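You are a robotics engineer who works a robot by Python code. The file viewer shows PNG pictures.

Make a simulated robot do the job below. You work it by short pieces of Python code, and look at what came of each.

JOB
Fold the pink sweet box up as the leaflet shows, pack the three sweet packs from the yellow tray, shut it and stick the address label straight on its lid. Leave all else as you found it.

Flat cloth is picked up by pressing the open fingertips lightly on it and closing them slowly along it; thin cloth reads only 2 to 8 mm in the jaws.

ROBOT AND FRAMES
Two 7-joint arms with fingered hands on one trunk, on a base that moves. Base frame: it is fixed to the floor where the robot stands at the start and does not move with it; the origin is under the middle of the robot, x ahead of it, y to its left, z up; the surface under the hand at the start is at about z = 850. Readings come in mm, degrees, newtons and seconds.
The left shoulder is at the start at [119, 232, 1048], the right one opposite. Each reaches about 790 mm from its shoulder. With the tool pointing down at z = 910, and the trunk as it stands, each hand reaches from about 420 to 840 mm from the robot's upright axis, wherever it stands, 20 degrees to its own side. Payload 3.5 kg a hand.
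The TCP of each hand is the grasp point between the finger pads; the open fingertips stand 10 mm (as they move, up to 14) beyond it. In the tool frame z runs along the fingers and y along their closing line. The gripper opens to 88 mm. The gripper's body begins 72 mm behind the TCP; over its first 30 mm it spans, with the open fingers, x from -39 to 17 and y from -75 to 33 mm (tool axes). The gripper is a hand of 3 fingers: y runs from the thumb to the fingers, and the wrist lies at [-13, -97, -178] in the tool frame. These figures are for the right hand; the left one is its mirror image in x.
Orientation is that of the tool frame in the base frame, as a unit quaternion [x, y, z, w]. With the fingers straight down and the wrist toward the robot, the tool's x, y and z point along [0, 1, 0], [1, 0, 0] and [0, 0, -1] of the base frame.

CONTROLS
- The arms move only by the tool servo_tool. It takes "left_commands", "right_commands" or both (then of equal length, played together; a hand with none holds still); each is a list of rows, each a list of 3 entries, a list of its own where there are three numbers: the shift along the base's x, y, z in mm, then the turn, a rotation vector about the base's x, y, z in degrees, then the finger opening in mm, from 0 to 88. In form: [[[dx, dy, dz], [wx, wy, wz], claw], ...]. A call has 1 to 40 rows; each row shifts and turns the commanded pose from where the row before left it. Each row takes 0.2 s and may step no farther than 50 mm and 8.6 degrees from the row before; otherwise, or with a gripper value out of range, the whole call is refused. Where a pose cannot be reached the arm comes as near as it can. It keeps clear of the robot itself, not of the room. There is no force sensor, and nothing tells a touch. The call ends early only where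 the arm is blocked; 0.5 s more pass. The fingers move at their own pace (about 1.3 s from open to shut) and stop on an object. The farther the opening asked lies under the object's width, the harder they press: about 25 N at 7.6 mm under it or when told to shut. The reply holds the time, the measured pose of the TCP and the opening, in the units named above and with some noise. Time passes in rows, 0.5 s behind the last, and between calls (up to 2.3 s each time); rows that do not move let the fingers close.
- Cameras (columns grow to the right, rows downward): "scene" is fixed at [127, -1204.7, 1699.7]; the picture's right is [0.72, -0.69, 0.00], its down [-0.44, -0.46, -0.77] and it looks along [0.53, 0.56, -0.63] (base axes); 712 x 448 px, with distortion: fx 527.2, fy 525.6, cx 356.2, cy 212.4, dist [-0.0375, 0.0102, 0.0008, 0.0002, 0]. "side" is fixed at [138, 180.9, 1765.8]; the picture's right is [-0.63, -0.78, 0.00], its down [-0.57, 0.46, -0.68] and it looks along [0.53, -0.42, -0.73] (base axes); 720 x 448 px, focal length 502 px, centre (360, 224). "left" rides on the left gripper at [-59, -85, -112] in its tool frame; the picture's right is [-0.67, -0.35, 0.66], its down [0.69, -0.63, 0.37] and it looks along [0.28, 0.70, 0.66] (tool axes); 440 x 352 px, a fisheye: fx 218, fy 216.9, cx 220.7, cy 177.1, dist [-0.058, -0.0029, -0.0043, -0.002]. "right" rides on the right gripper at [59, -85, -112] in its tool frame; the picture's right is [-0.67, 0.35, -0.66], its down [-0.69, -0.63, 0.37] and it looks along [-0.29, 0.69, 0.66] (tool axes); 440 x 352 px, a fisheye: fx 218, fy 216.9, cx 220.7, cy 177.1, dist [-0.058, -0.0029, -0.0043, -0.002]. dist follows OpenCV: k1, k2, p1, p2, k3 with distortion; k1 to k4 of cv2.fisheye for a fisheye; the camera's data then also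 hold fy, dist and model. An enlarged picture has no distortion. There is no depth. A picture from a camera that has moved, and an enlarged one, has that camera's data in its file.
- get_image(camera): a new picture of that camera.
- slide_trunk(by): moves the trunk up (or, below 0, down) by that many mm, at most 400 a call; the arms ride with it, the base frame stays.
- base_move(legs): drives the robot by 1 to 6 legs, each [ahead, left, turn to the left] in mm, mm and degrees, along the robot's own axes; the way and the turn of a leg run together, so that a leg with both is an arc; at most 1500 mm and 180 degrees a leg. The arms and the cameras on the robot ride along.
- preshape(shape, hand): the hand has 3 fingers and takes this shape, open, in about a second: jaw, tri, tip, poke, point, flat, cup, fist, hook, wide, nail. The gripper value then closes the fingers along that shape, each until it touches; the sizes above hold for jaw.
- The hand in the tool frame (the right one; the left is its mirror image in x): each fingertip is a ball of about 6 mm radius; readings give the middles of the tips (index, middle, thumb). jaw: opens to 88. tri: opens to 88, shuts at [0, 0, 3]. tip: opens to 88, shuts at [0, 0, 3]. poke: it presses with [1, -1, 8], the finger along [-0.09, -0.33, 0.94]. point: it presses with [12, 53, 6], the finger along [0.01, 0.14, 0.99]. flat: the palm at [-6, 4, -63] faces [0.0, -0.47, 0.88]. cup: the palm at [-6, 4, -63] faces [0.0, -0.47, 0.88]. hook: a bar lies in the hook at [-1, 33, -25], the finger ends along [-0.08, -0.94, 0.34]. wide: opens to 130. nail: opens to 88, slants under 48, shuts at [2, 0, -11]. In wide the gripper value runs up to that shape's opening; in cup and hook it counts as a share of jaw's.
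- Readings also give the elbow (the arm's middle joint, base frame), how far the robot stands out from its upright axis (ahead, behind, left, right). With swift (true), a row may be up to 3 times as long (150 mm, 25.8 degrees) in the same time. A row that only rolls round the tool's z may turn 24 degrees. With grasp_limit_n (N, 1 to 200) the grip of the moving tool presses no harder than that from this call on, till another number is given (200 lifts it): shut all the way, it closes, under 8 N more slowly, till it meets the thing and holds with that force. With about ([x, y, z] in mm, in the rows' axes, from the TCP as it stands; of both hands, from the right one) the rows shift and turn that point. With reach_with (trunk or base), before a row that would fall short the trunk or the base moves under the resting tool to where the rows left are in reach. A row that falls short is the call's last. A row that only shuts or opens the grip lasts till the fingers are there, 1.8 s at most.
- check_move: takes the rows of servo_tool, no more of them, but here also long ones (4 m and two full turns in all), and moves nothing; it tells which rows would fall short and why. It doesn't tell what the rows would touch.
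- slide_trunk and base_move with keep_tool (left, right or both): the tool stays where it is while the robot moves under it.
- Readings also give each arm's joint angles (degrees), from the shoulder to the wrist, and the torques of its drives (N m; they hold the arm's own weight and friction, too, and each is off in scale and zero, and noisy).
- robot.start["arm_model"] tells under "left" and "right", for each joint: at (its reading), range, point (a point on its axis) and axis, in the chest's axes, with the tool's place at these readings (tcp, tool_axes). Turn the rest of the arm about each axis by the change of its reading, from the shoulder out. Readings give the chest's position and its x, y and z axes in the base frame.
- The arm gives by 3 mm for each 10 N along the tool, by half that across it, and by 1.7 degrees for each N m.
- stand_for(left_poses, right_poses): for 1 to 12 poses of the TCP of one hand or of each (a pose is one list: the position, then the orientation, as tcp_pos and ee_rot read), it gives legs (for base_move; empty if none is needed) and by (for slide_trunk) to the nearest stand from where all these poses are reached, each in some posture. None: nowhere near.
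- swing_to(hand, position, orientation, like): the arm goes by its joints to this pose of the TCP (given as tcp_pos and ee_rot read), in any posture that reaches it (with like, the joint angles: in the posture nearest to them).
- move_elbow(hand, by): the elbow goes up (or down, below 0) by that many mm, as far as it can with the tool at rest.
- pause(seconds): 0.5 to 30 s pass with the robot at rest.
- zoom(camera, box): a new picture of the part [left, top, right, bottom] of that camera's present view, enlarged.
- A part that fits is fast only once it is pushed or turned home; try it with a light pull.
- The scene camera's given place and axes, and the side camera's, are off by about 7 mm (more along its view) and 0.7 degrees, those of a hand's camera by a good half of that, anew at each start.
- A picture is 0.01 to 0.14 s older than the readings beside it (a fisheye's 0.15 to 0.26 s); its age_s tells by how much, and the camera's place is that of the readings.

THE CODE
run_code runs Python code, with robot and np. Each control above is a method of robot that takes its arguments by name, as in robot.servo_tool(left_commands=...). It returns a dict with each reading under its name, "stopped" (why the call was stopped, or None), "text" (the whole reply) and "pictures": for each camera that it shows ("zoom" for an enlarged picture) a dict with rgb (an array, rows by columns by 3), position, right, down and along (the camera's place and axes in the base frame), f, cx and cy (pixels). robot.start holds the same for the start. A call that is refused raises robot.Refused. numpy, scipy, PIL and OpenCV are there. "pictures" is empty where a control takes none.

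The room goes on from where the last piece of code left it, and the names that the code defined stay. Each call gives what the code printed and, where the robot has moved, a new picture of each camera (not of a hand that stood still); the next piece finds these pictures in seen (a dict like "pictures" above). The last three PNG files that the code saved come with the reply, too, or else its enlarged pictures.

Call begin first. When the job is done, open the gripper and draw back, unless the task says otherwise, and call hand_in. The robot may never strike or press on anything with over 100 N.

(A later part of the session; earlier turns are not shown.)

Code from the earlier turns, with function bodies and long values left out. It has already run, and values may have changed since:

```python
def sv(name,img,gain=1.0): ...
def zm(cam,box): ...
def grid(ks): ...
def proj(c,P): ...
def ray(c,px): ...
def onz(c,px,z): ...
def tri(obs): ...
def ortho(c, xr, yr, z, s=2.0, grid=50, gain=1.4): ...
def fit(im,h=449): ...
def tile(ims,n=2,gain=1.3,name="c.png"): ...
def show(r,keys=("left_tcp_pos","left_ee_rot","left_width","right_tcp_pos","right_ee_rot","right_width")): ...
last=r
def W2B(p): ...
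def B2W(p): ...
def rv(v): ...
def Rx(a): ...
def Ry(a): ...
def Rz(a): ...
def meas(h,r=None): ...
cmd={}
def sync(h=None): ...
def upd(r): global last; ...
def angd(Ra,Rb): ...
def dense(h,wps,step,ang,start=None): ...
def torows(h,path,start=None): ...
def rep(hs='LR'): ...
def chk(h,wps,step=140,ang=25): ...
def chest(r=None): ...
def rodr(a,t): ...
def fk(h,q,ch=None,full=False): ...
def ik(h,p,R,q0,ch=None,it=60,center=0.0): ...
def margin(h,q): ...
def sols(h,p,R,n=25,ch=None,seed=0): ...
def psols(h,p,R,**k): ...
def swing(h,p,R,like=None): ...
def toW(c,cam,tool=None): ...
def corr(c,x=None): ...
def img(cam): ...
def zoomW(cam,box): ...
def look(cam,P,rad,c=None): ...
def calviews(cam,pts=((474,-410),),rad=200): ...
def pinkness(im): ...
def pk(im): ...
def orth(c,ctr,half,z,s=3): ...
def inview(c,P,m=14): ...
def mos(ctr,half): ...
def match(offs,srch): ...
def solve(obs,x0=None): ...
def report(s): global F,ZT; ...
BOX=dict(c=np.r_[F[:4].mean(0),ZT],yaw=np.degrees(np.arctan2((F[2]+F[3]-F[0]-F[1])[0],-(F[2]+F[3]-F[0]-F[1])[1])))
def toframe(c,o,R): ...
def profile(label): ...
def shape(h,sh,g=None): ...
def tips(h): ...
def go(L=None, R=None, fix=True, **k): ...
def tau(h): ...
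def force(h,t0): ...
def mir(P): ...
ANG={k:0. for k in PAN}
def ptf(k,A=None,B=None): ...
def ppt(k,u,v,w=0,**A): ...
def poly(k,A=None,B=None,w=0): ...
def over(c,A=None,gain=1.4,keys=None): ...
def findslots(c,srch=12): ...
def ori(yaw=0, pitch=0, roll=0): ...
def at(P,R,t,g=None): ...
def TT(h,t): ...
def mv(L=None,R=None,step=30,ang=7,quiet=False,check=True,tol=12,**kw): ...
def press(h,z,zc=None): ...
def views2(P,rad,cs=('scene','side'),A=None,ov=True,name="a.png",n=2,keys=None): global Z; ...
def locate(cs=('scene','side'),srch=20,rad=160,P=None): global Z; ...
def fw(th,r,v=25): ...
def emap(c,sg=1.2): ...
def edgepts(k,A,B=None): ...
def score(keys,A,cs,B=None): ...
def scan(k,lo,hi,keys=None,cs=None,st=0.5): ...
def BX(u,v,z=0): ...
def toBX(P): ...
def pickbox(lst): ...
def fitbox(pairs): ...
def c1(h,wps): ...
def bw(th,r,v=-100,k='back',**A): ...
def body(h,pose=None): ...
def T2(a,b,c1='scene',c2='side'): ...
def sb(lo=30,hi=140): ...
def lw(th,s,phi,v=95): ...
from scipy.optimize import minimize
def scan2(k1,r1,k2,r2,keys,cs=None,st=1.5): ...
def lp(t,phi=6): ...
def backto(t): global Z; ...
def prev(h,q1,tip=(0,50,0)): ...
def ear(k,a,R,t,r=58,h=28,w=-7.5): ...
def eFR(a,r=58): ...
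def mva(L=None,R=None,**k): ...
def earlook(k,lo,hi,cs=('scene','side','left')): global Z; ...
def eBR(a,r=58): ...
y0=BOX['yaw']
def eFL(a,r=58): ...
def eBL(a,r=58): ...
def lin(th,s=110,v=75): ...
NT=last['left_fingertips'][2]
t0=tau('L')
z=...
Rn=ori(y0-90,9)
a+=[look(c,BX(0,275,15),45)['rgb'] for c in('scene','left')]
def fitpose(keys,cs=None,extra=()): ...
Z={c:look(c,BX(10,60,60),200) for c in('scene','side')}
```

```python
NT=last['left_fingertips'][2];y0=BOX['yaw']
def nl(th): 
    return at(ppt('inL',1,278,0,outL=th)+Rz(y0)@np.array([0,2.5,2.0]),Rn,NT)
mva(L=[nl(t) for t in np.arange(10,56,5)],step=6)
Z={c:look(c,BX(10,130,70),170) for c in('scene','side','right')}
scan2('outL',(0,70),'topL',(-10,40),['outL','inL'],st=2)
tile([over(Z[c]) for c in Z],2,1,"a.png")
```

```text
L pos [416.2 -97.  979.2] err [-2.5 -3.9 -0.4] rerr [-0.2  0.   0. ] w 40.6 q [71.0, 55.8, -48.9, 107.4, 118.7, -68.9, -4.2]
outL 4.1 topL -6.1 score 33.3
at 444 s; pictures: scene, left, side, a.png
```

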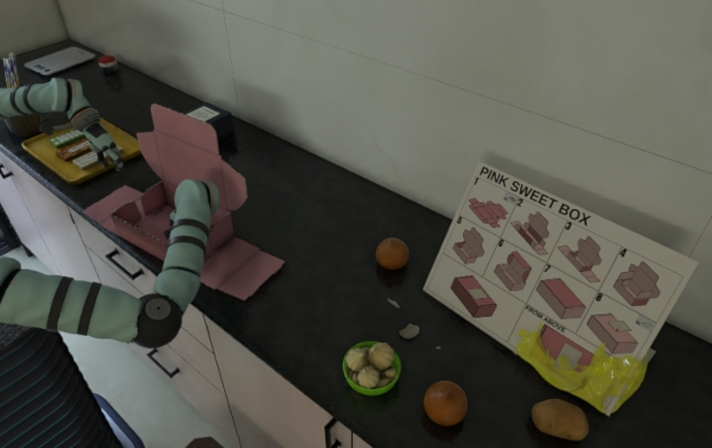

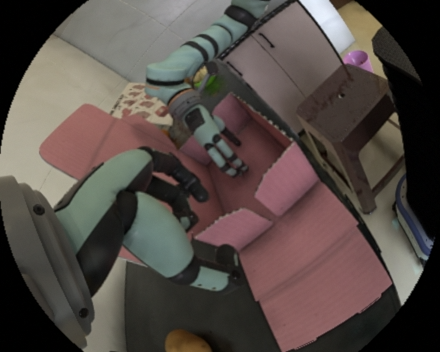

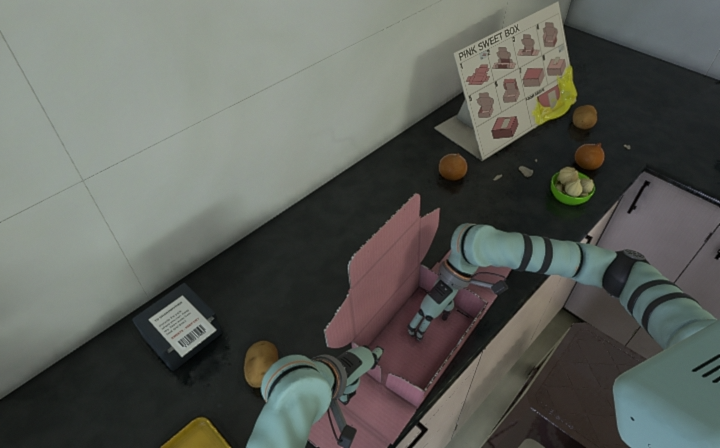

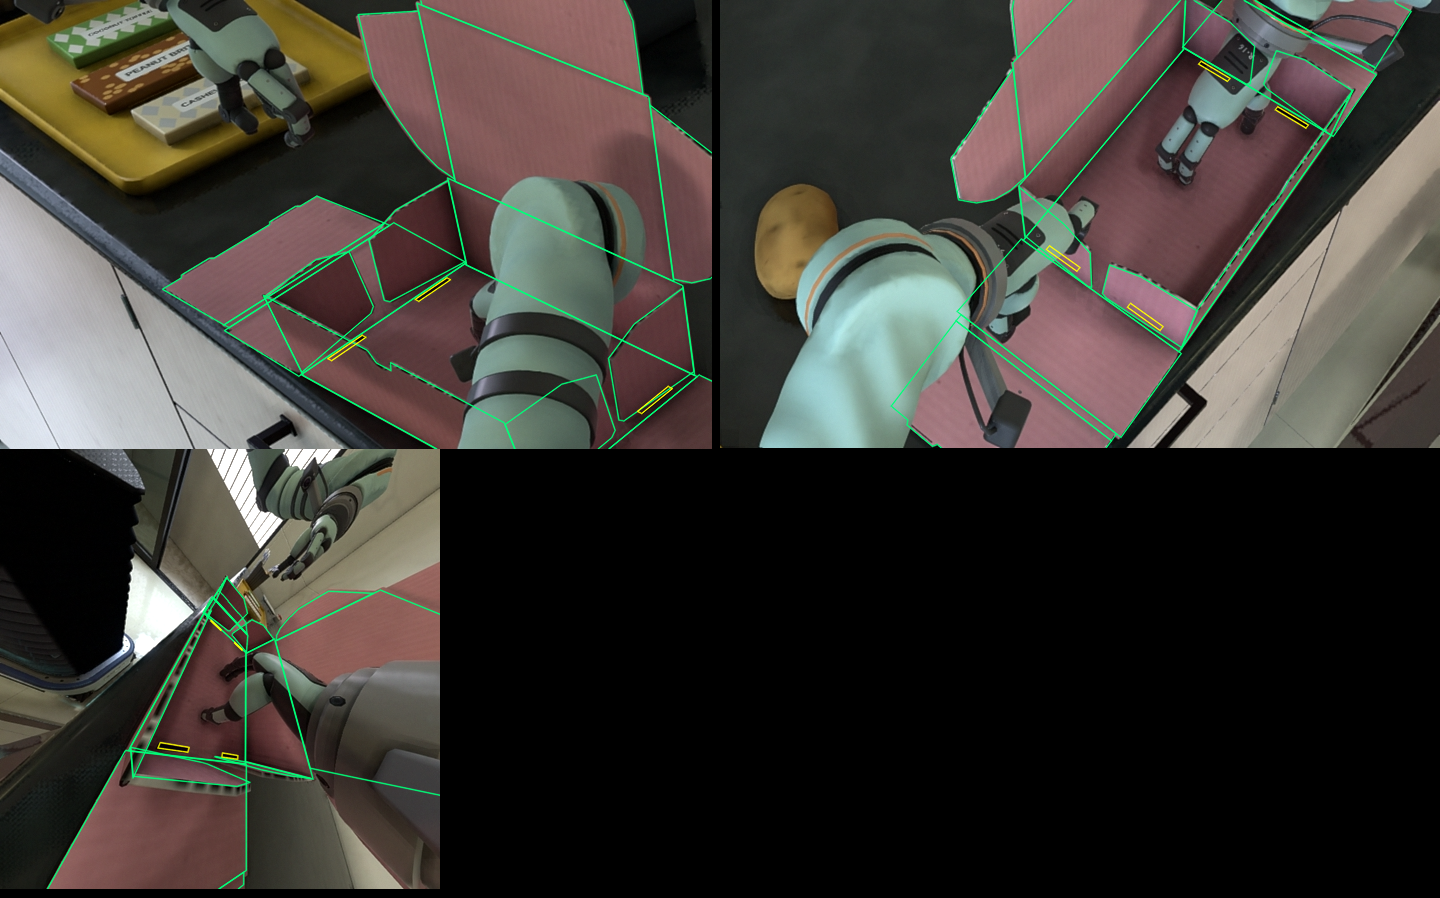

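```python
ANG['outL']=0;ANG['topL']=0
mva(R=[(BX(-8,-42,25),ori(y0+75))],quiet=True)
go(L=[at(BX(20,290,110),Rn,NT),at(BX(88,270,60),Rn,NT),at(BX(88,262,8),Rn,NT)])
mva(L=[at(BX(88,262,0.8),Rn,NT)],quiet=True)
mv(L=[at(BX(46,262,0.8),Rn,NT)],step=5)
mva(L=[at(BX(56,262,2),Rn,NT),at(BX(56,275,70),Rn,NT),at(BX(-40,320,120),ori(-70,5),NT)],quiet=True)
shape('L','flat')
BOX['yaw']+=4.7;BOX['c']=BOX['c']+[-6,-1,0]
Z={c:look(c,BX(10,60,60),220) for c in('scene','side')}
fitpose(['front','eFL','eFR','eBL','eBR','lid','flL','flR','tuck','outR','outL','inL'],extra=('back','front'))
print(poly('inL')[:2].round(0))
tile([over(Z[c]) for c in Z],2,1,"a.png")
```

```text
L pos [497.6 -30.  853.9] err [-0.7  2.1 -1.8] rerr [-0.2  0.   0. ] w 40.6 q [59.6, 47.5, -46.1, 80.5, 122.7, -72.0, -34.6]
L pos [458.1 -36.4 849.5] err [1.4 1.3 1. ] rerr [ 0.5  0.  -0. ] w 40.6 q [56.2, 52.1, -47.8, 92.3, 117.9, -66.6, -29.3]
L flat 0.0 [[-10.2, 80.5, -19.8], [8.9, 88.3, -14.6], [-34.2, 48.4, -38.8]]
BOX [ 433.9 -279.4] 11.67 {'back': 87.2, 'front': 84.8} score 25.0
[[322. -96. 854.]
 [310. -20. 854.]]
at 455 s; pictures: scene, right, left, side, a.png
```

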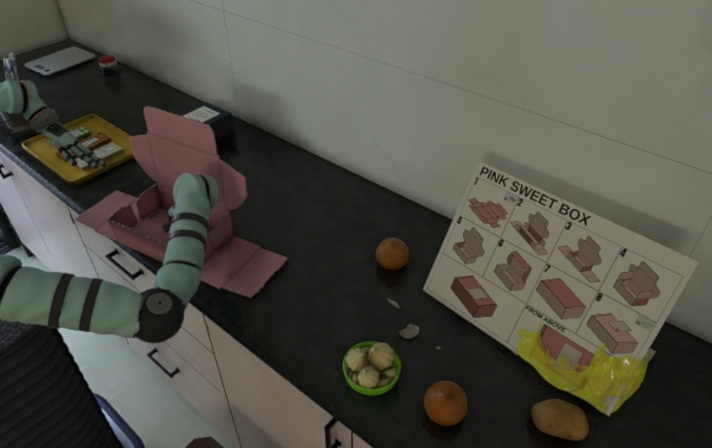

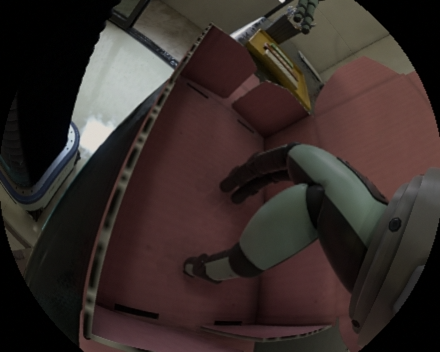

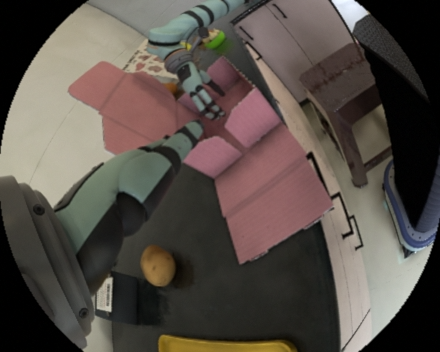

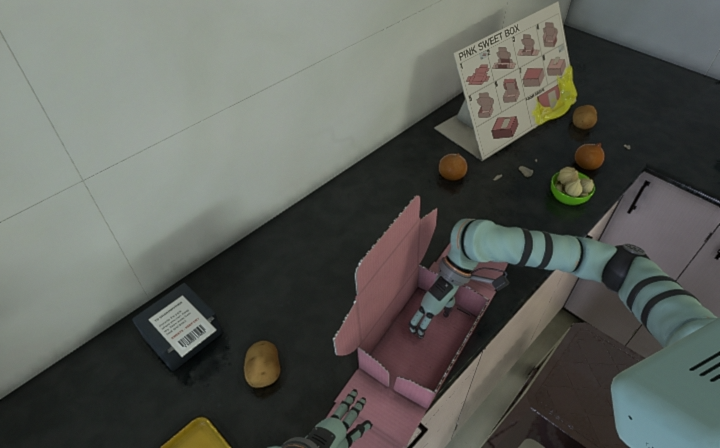

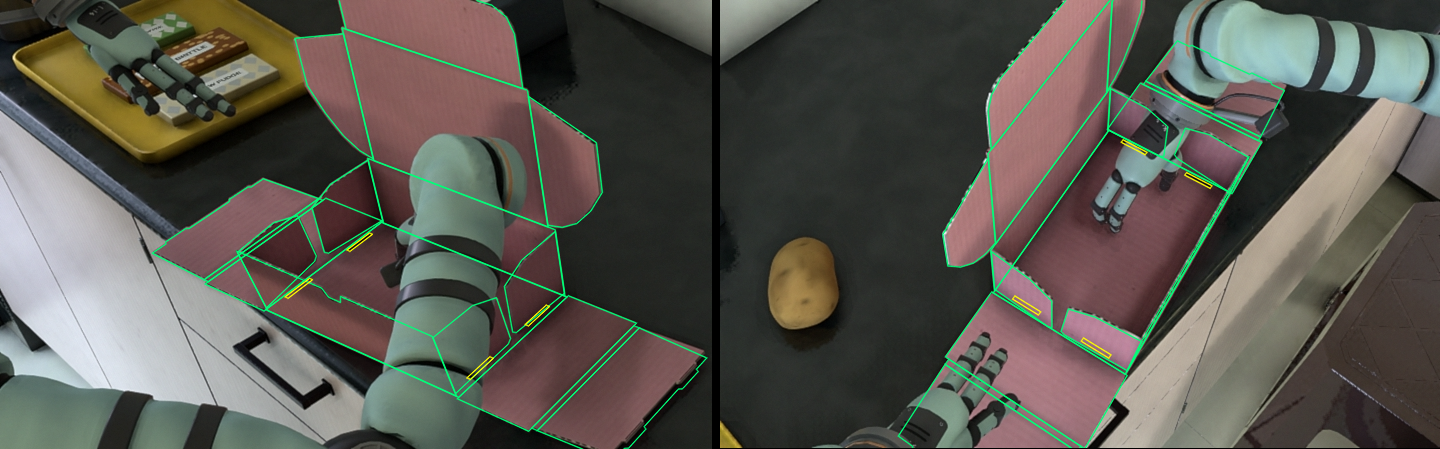

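```python
y0=BOX['yaw'];MFL=[8.9,88.5,-15.8]
go(R=[(BX(-8,0,22),ori(y0+75),88)]);press('R',856)
Ra=ori(-62,12)
def endp(s,th,r,u=0,phi=0,w=-7.5):
    n='L' if s>0 else 'R'
    return ppt('in'+n,u,s*(117.5+r),w,**{'out'+n:th,'top'+n:phi/2,'in'+n:phi/2})
w0=[at((300,-5,920),Ra,MFL),at((300,-5,838),Ra,MFL),at((322,-36,838),Ra,MFL)]
w1=[at((323,-36,875),Ra,MFL),at(endp(1,18,140,-42),ori(y0-80,14),MFL),at(endp(1,30,130,-20),ori(y0-88,15),MFL),at(endp(1,45,130,0),ori(y0-90,15),MFL)]
c1('L',w0+w1)
go(L=w0[:2],step=20);print(last['left_elbow'])
go(L=w0[2:],step=8);print(tips('L').round(0))
mva(L=w1,step=8)
Z={c:look(c,BX(10,130,70),170) for c in('scene','side')}
scan2('outL',(20,60),'topL',(-10,30),['outL','inL'],st=2)
tile([over(Z[c]) for c in Z],2,1,"a.png")
```

```text
R pos [ 427.3 -282.2  877. ] err [ 1.3 -1.1  0. ] rerr [ 0.3 -0.1 -0.1] w 82.5 q [53.5, 49.9, -37.9, 100.6, 114.5, -86.6, -13.8]
R press [ 427.  -281.4  860.8] [859.1 858.4 859.6] F [1.8 1.  8.7]
L every row is in reach
L pos [252.5  63.5 803.6] err [-0.6 -0.9 -0.5] rerr [-0.1 -0.3  0.1] w 0.0 q [6.2, 86.5, -35.5, 136.2, 76.1, -21.4, -11.3]
[-6.6, 384.2, 1084.8]
L pos [275.   33.8 805.4] err [-0.1  0.5  1.3] rerr [0.1 0.1 0.1] w 0.0 q [13.1, 77.3, -36.4, 135.0, 72.1, -33.3, -0.4]
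[[301. -37. 841.]
 [322. -35. 836.]
 [263. -17. 853.]]
L pos [366.4   8.7 902.1] err [ 1.1 -0.   0.1] rerr [-0.1  0.2 -0.2] w 0.0 q [41.5, 73.2, -37.9, 119.3, 120.8, -53.5, -26.4]
outL 39.1 topL 16.8 score 29.9
at 469 s; pictures: scene, right, left, side, a.png
```

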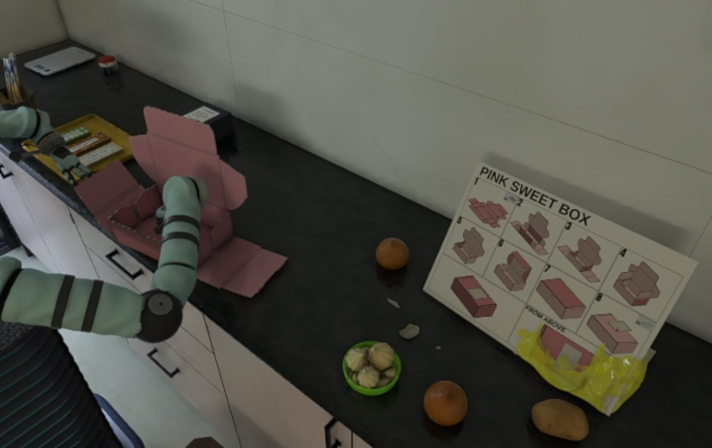

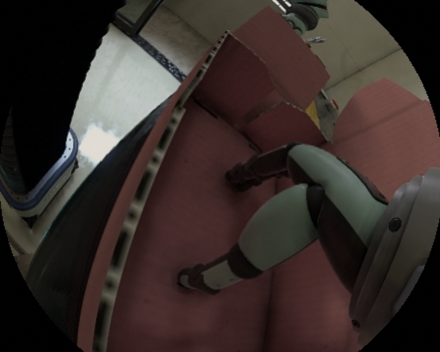

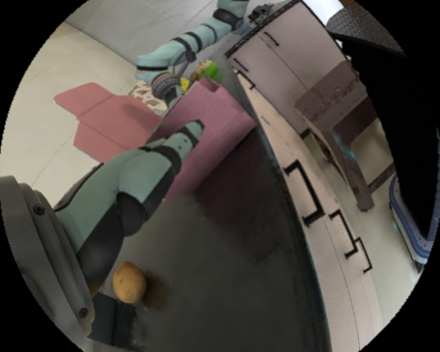

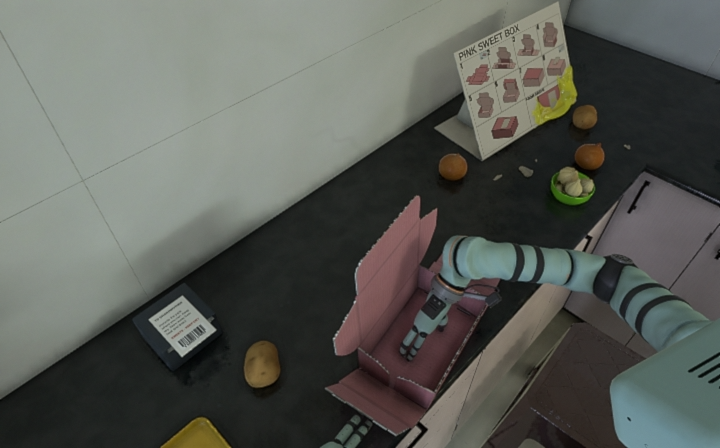

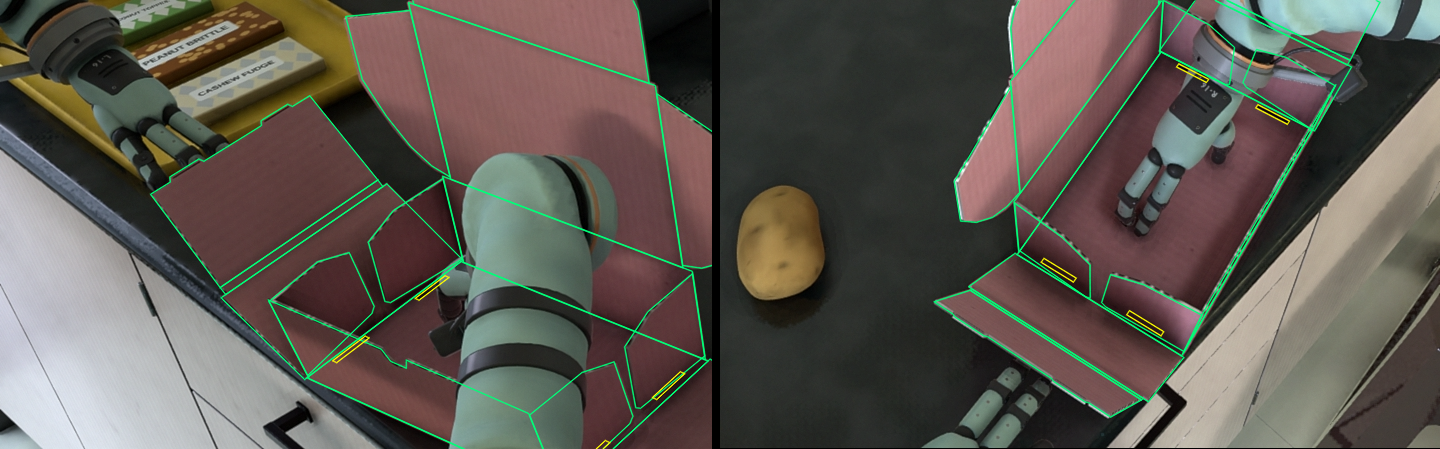

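```python
Rb=ori(y0-90,15)
mva(L=[at(endp(1,t,130,0,17),Rb,MFL) for t in (45,55,65,75,83,90)],step=8)
Z={c:look(c,BX(10,110,80),130) for c in('scene','side','right')}
ANG['topL']=0
scan2('outL',(70,100),'topL',(0,45),['outL','inL'],st=2)
tile([over(Z[c]) for c in ('scene','side')]+[np.clip(Z[c]['rgb']*1.4,0,255) for c in ('side','right')],2,1,"a.png")
```

```text
L pos [388.2 -94.4 946.9] err [ 1.9 -1.2  1.4] rerr [-0.  -0.2  0. ] w 0.0 q [60.7, 59.9, -47.4, 118.1, 106.3, -56.3, -1.6]
outL 89.5 topL 16.0 score 43.7
at 476 s; pictures: scene, left, side, a.png
```

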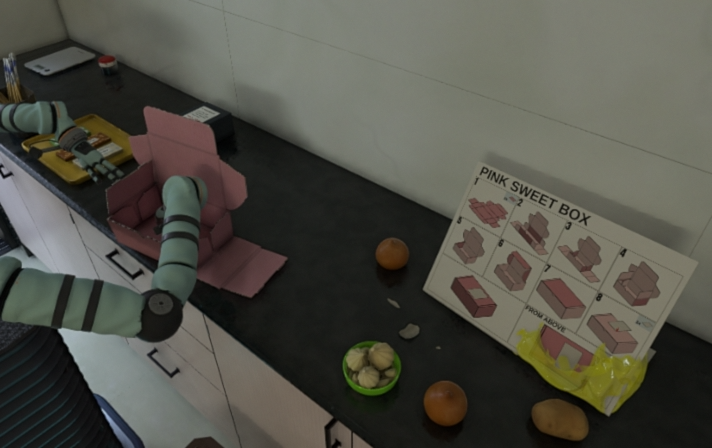

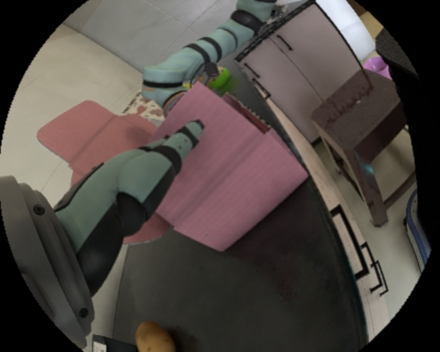

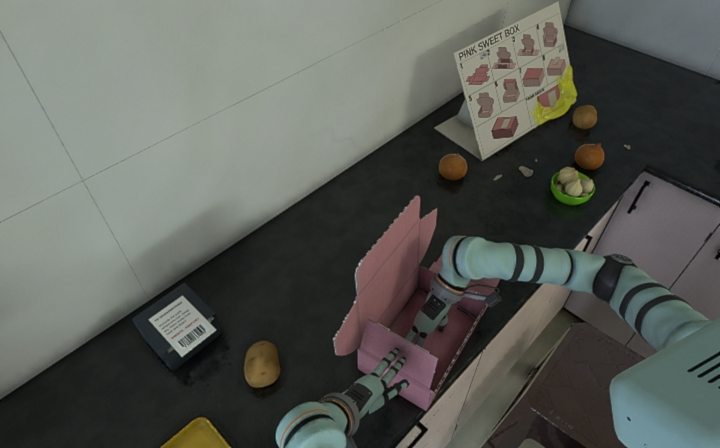

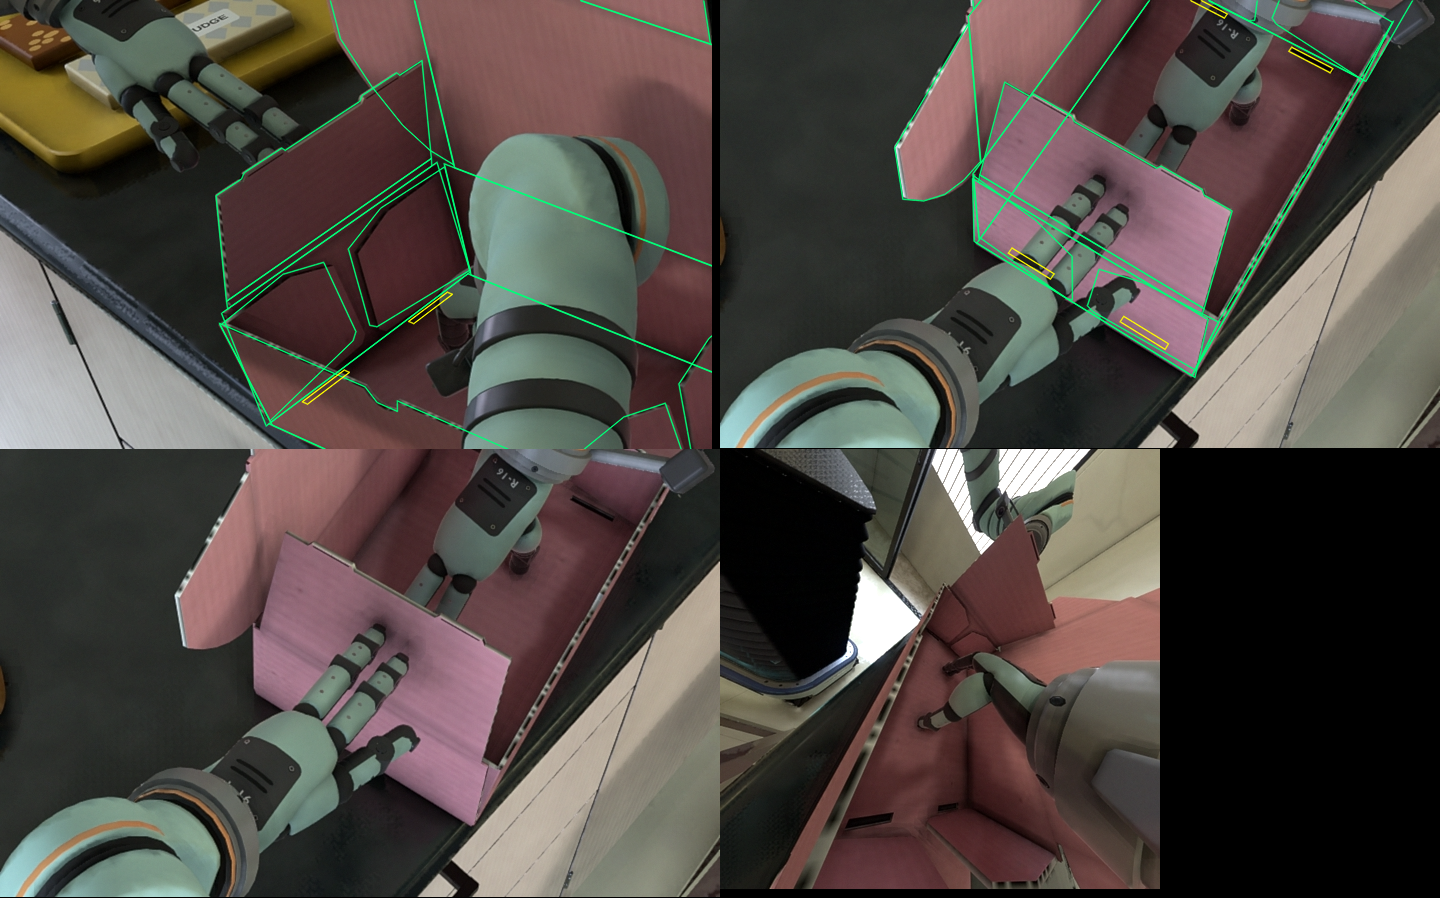

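```python
mva(L=[at(endp(1,90,136,0,p),Rb,MFL) for p in (25,35,45,55,65,72)],step=6)
Z={c:look(c,BX(10,110,80),130) for c in('scene','side')}
ANG['topL']=ANG['inL']=33
def scanend(n,r1,r2,st=2):
    best=(-1,);cs=list(Z.values())
    for a in np.arange(*r1,st):
        for b in np.arange(*r2,st):
            s=score(['out'+n,'in'+n],{**ANG,'out'+n:a,'top'+n:b/2,'in'+n:b/2},cs)
            if s>best[0]: best=(s,a,b)
    ANG['out'+n]=float(best[1]);ANG['top'+n]=ANG['in'+n]=best[2]/2;print("end",n,np.round(best,1))
scanend('L',(80,104),(40,90));a=[over(Z[c]) for c in Z]
mv(L=[at(endp(1,t,136,0,p),Rb,MFL) for t,p in ((90,50),(85,30),(70,20),(55,15),(40,5))],step=10)
Z={c:look(c,BX(10,130,80),150) for c in('scene','side')}
scanend('L',(40,90),(0,60));a+=[over(Z[c]) for c in Z]
tile(a,2,1,"a.png")
```

```text
L pos [ 392.7 -134.7  920.7] err [-2.3  0.4 -1.4] rerr [-0.2 -0.3  0.1] w 0.0 q [62.1, 51.7, -51.7, 114.4, 97.4, -54.9, 2.4]
end L [26.7 90.  68. ]
L pos [360.9  17.6 897.4] err [-2.5 -0.1 -3.5] rerr [ 0.1 -0.2 -0.1] w 0.0 q [39.3, 74.8, -36.7, 120.0, 121.7, -52.8, -28.5]
end L [32. 66. 36.]
at 488 s; pictures: scene, right, left, side, a.png
```

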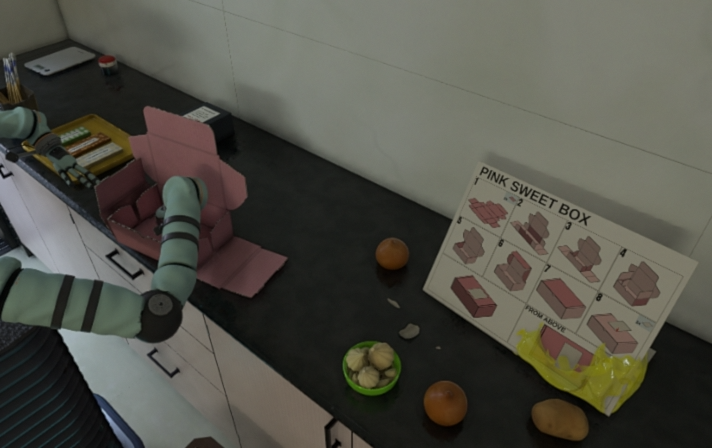

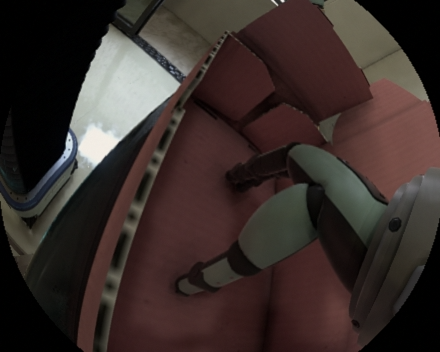

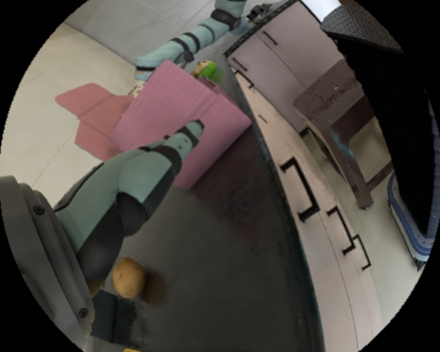

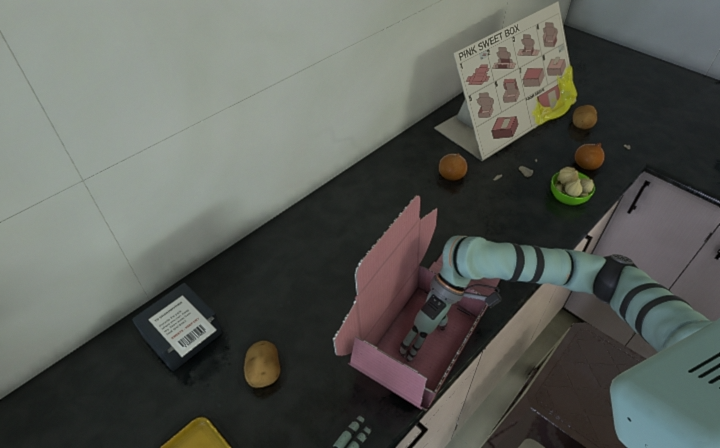

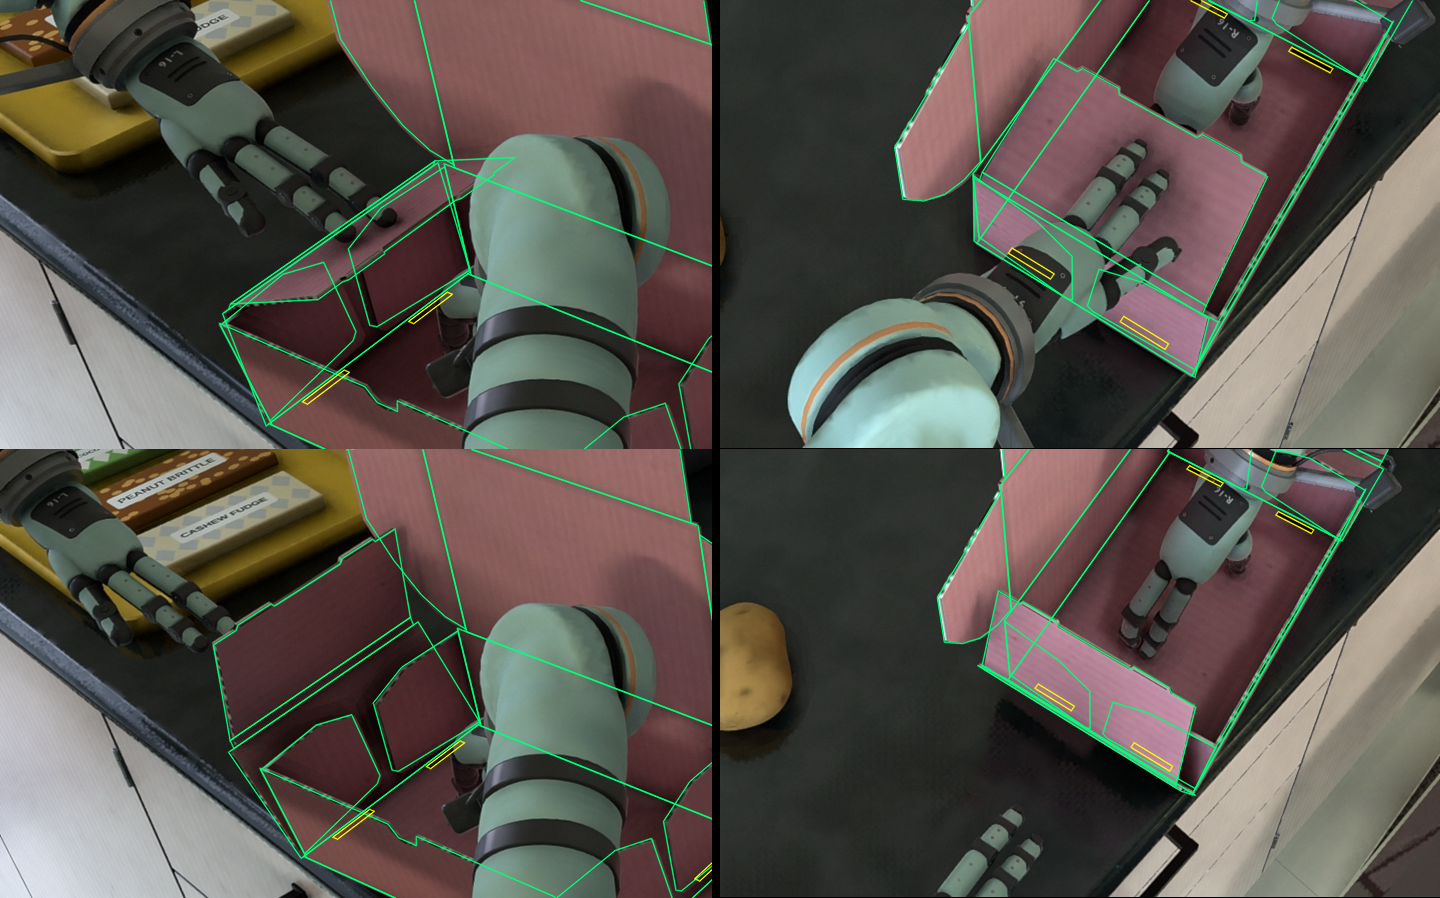

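```python
mva(L=[(cmd['L'][0]+[0,10,90],ori(y0-90,10))],quiet=True)
shape('L','jaw',88)
mva(R=[(BX(-8,0,22),ori(y0+75))],quiet=True)
go(R=[(BX(-8,-50,22),ori(y0+78),60)]);press('R',855.5)
FJ=np.array([2,50,2.3])
def jw(s,th,phi,r,pitch,g=88,FJ=FJ):
    t=np.array([2*s,(g+12)/2,2.6])
    return at(endp(s,th,r,0,phi),ori(y0-90*s,pitch),t,g)
go(L=[jw(1,52,25,136,20)])
mva(L=[jw(1,t,p,138,pi) for t,p,pi in ((66,36,20),(78,38,20),(90,42,18),(90,55,15),(90,70,10),(90,85,6),(90,100,5))],step=7)
Z={c:look(c,BX(10,90,70),120) for c in('scene','side','right')}
scanend('L',(80,104),(80,120))
tile([over(Z[c]) for c in ('scene','side')]+[np.clip(Z[c]['rgb']*1.4,0,255) for c in ('side','right')],2,1,"a.png")
```

```text
L jaw 83.4 [[-5.4, 49.1, 2.8], [9.0, 50.1, 4.2], [-0.7, -50.7, 1.3]]
R pos [ 434.5 -329.3  877.9] err [-1.6  0.8  0.9] rerr [-0.4  0.3 -0.1] w 59.9 q [52.3, 54.1, -35.0, 97.0, 122.3, -91.6, -21.6]
R press [ 433.1 -331.   863.1] [859.2 860.2 860.4] F [ 2.4 -2.7 17.8]
L pos [383.8 -47.3 951.5] err [-0.5  2.  -3. ] rerr [ 0.3 -0.2  0.2] w 83.4 q [52.0, 67.5, -40.3, 119.1, 117.2, -52.3, -16.0]
L pos [ 411.9 -174.1  937.2] err [ 2.1 -1.5  4.4] rerr [-0.3 -0.  -0. ] w 82.7 q [77.2, 44.2, -60.3, 104.9, 100.9, -63.7, 12.1]
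end L [33.1 90.  94. ]
at 503 s; pictures: scene, right, left, side, a.png
```

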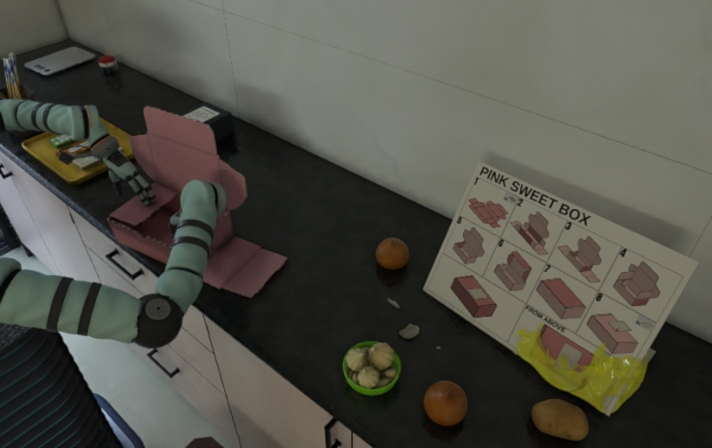

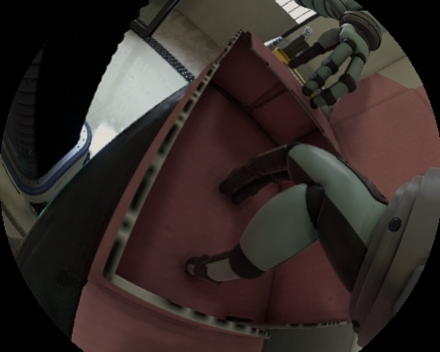

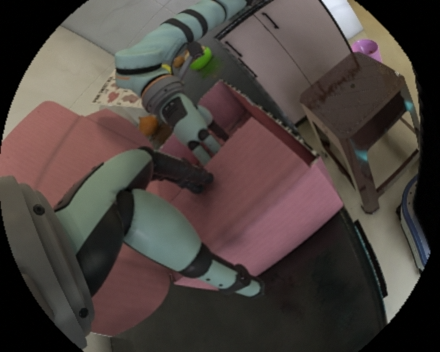

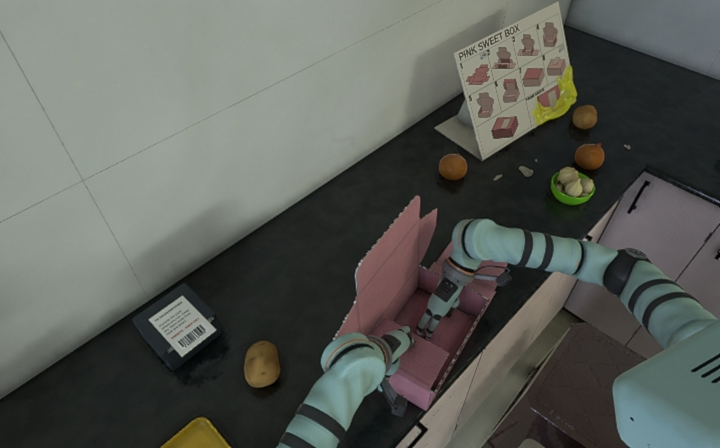

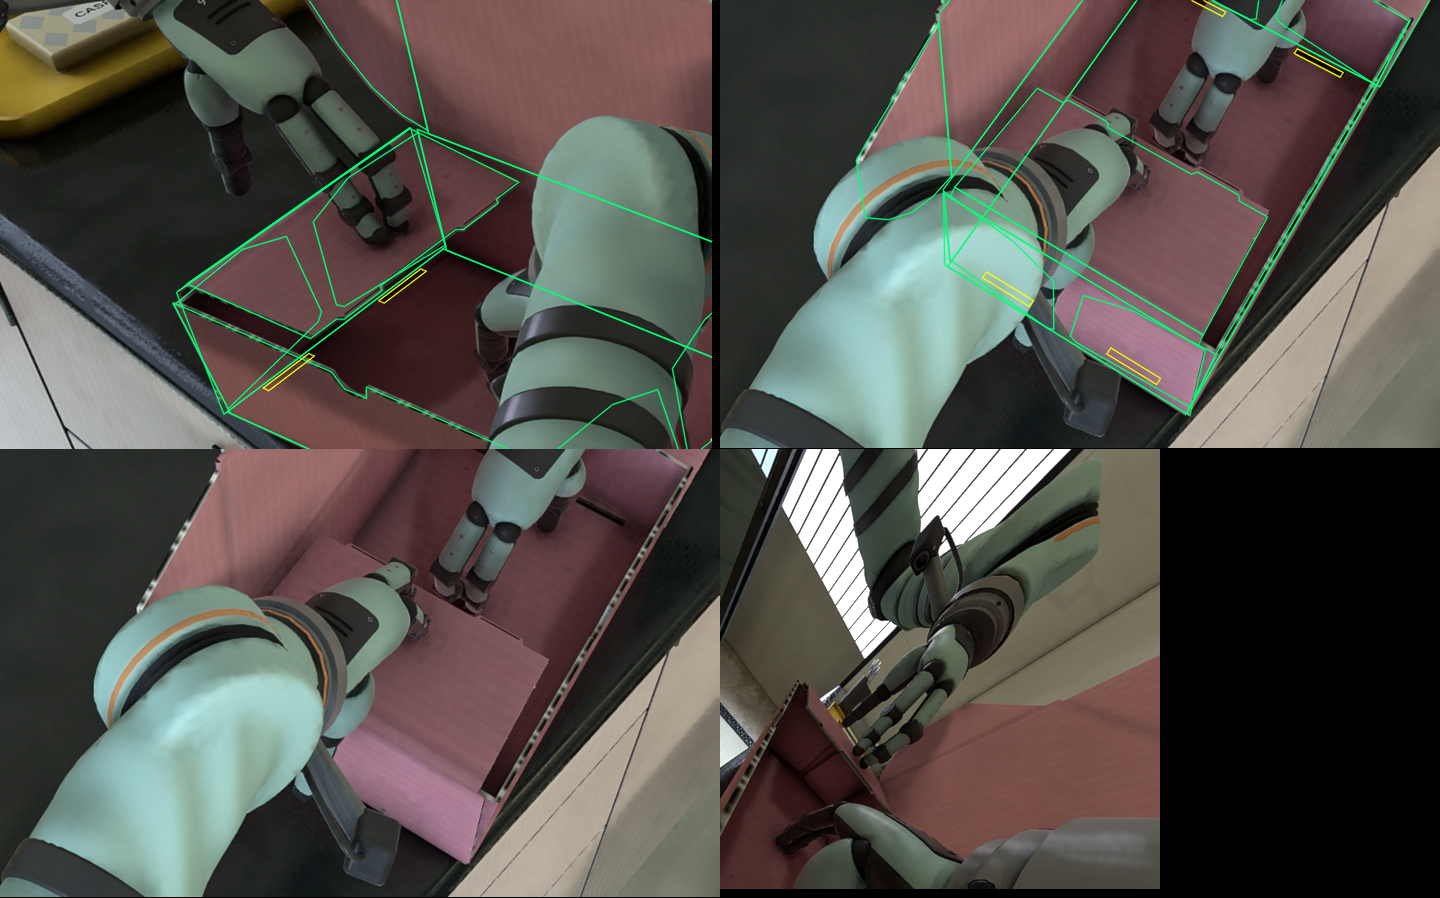

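```python
def roll(s,phi,r,pitch=5,vt=126):
    Fv=abs(toBX(endp(s,90,r,0,phi))[1]);g=float(np.clip((vt-Fv)/np.cos(np.radians(pitch))-12,0,88))
    return jw(s,90,phi,r,pitch,g)
for p in (100,110,120,135,150,165,180): print(p,round(roll(1,p,135)[2]),toBX(endp(1,90,135,0,p)).round(0))
w=[jw(1,90,100,138,5,76),jw(1,90,105,138,5,66)]+[roll(1,p,r)+(2,) for p,r in ((112,138),(120,138),(128,137),(136,136),(144,135),(150,134))]
mva(L=w,step=6,grasp_limit_n=25)
print(toBX(tips('L')).round(1),last['left_fingertips'])
Z={c:look(c,BX(10,90,50),110) for c in('scene','side','right')}
scanend('L',(70,104),(120,175))
tile([over(Z[c]) for c in ('scene','side')]+[np.clip(Z[c]['rgb']*1.6,0,255) for c in ('scene','right')],2,1,"a.png")
```

```text
100 52 [-0. 62. 80.]
110 51 [ 0. 63. 71.]
120 49 [ 0. 65. 62.]
135 43 [ 0. 71. 50.]
150 34 [-0. 80. 40.]
165 23 [-0. 91. 32.]
180 10 [  0. 104.  28.]
L pos [ 409.7 -178.4  894.3] err [-1.2 -0.  -1.7] rerr [ 0.5  0.  -0. ] w 35.0 q [73.6, 41.7, -62.4, 103.2, 95.6, -61.3, 10.4]
[[ -8.1  78.8  38.5]
 [  6.1  81.   39.2]
 [ -2.8 125.6  35.2]] [[-4.9, 24.9, 2.8], [9.3, 22.7, 1.9], [0.4, -22.1, 2.4]]
end L [ 31.5  90.  160. ]
at 506 s; pictures: scene, left, side, a.png
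```

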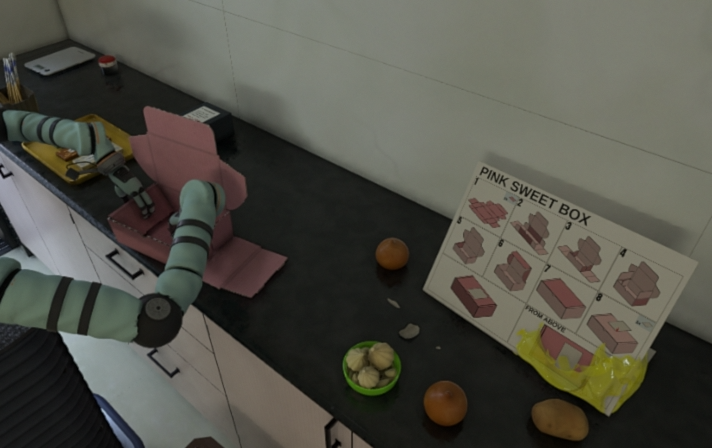

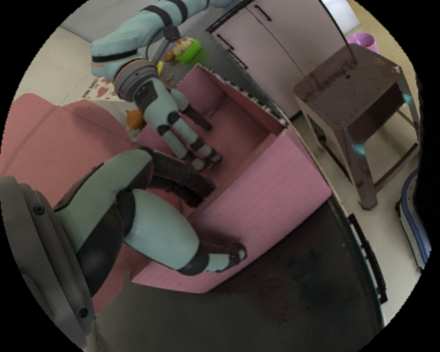

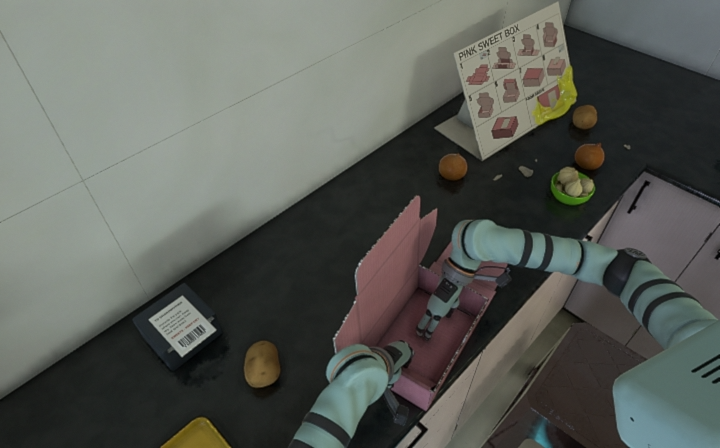

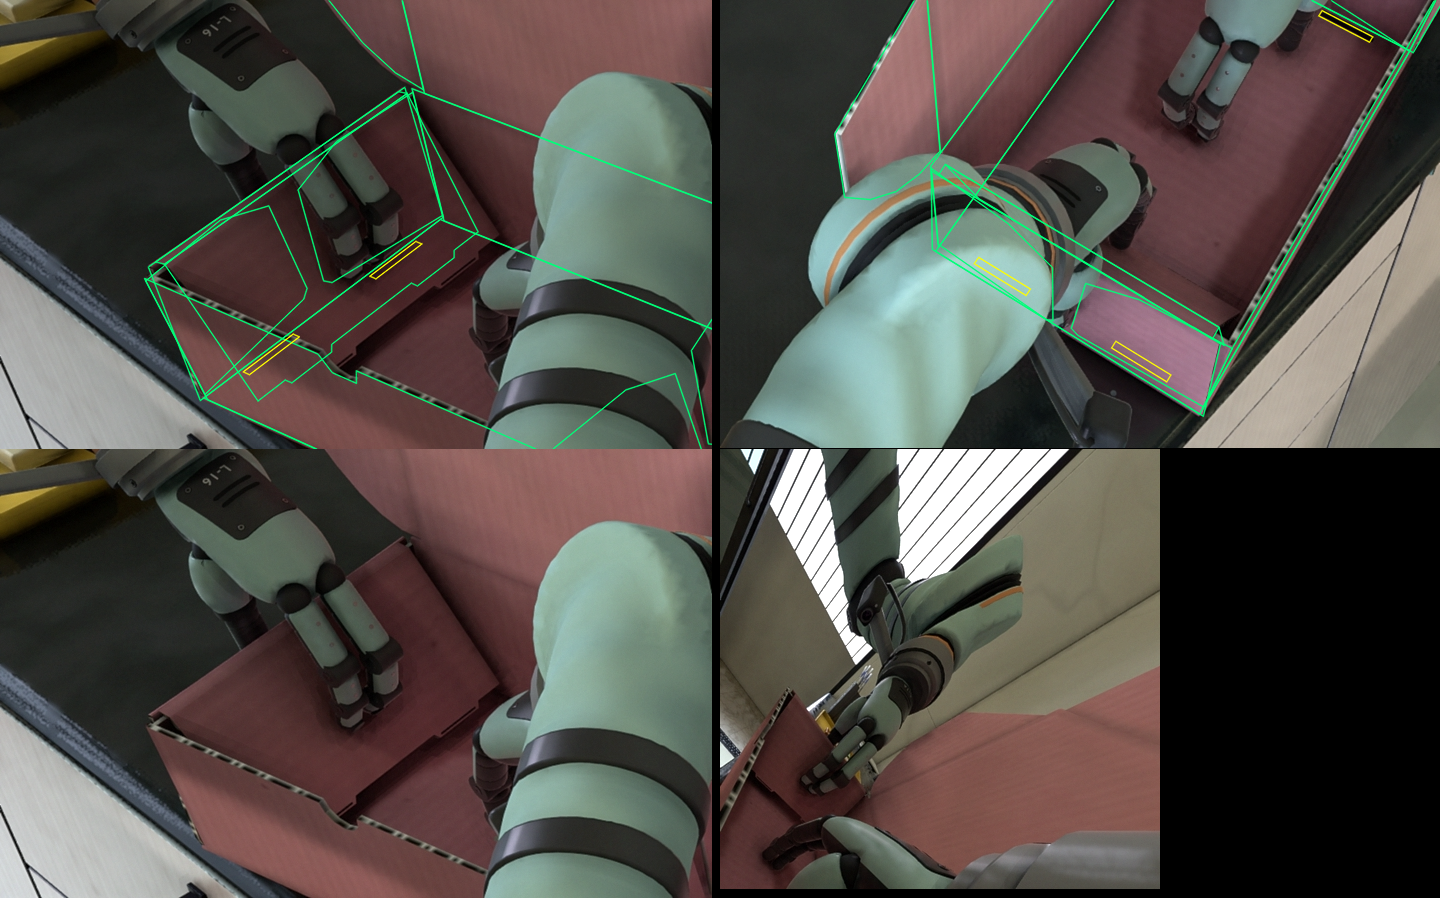

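```python
w=[roll(1,p,r)+(2,) for p,r in ((156,134),(162,133),(168,132),(174,131),(180,131))]
mva(L=w,step=6)
print(toBX(tips('L')).round(1),last['left_fingertips'])
a=[look(c,BX(10,105,25),70)['rgb'] for c in('scene','right')]
mv(L=[(None,None,0,1)])
print(toBX(tips('L')).round(1),last['left_fingertips'])
a+=[look(c,BX(10,105,25),70)['rgb'] for c in('scene','right')]
tile(a,2,1.9,"a.png")
```

```text
L pos [ 410.3 -171.3  890.9] err [ 1.7 -4.3  2.8] rerr [-0.7 -0.1 -0. ] w 21.7 q [71.7, 43.3, -61.7, 104.5, 95.5, -59.9, 8.7]
[[ -5.9  92.4  34.7]
 [  8.5  91.   34.9]
 [ -1.3 120.1  34. ]] [[-4.7, 18.1, 3.0], [9.7, 19.5, 2.9], [-0.1, -9.5, 1.0]]
L pos [ 410.3 -171.2  890.9] err [ 1.7 -4.2  2.8] rerr [-0.7 -0.1 -0. ] w 20.7 q [71.7, 43.3, -61.7, 104.5, 95.6, -59.9, 8.6]
[[ -8.1  92.8  34.8]
 [  8.5  92.2  34.9]
 [ -1.3 120.2  34. ]] [[-6.9, 17.8, 2.9], [9.7, 18.4, 2.8], [-0.1, -9.5, 1.0]]
at 509 s; pictures: scene, left, side, a.png
```

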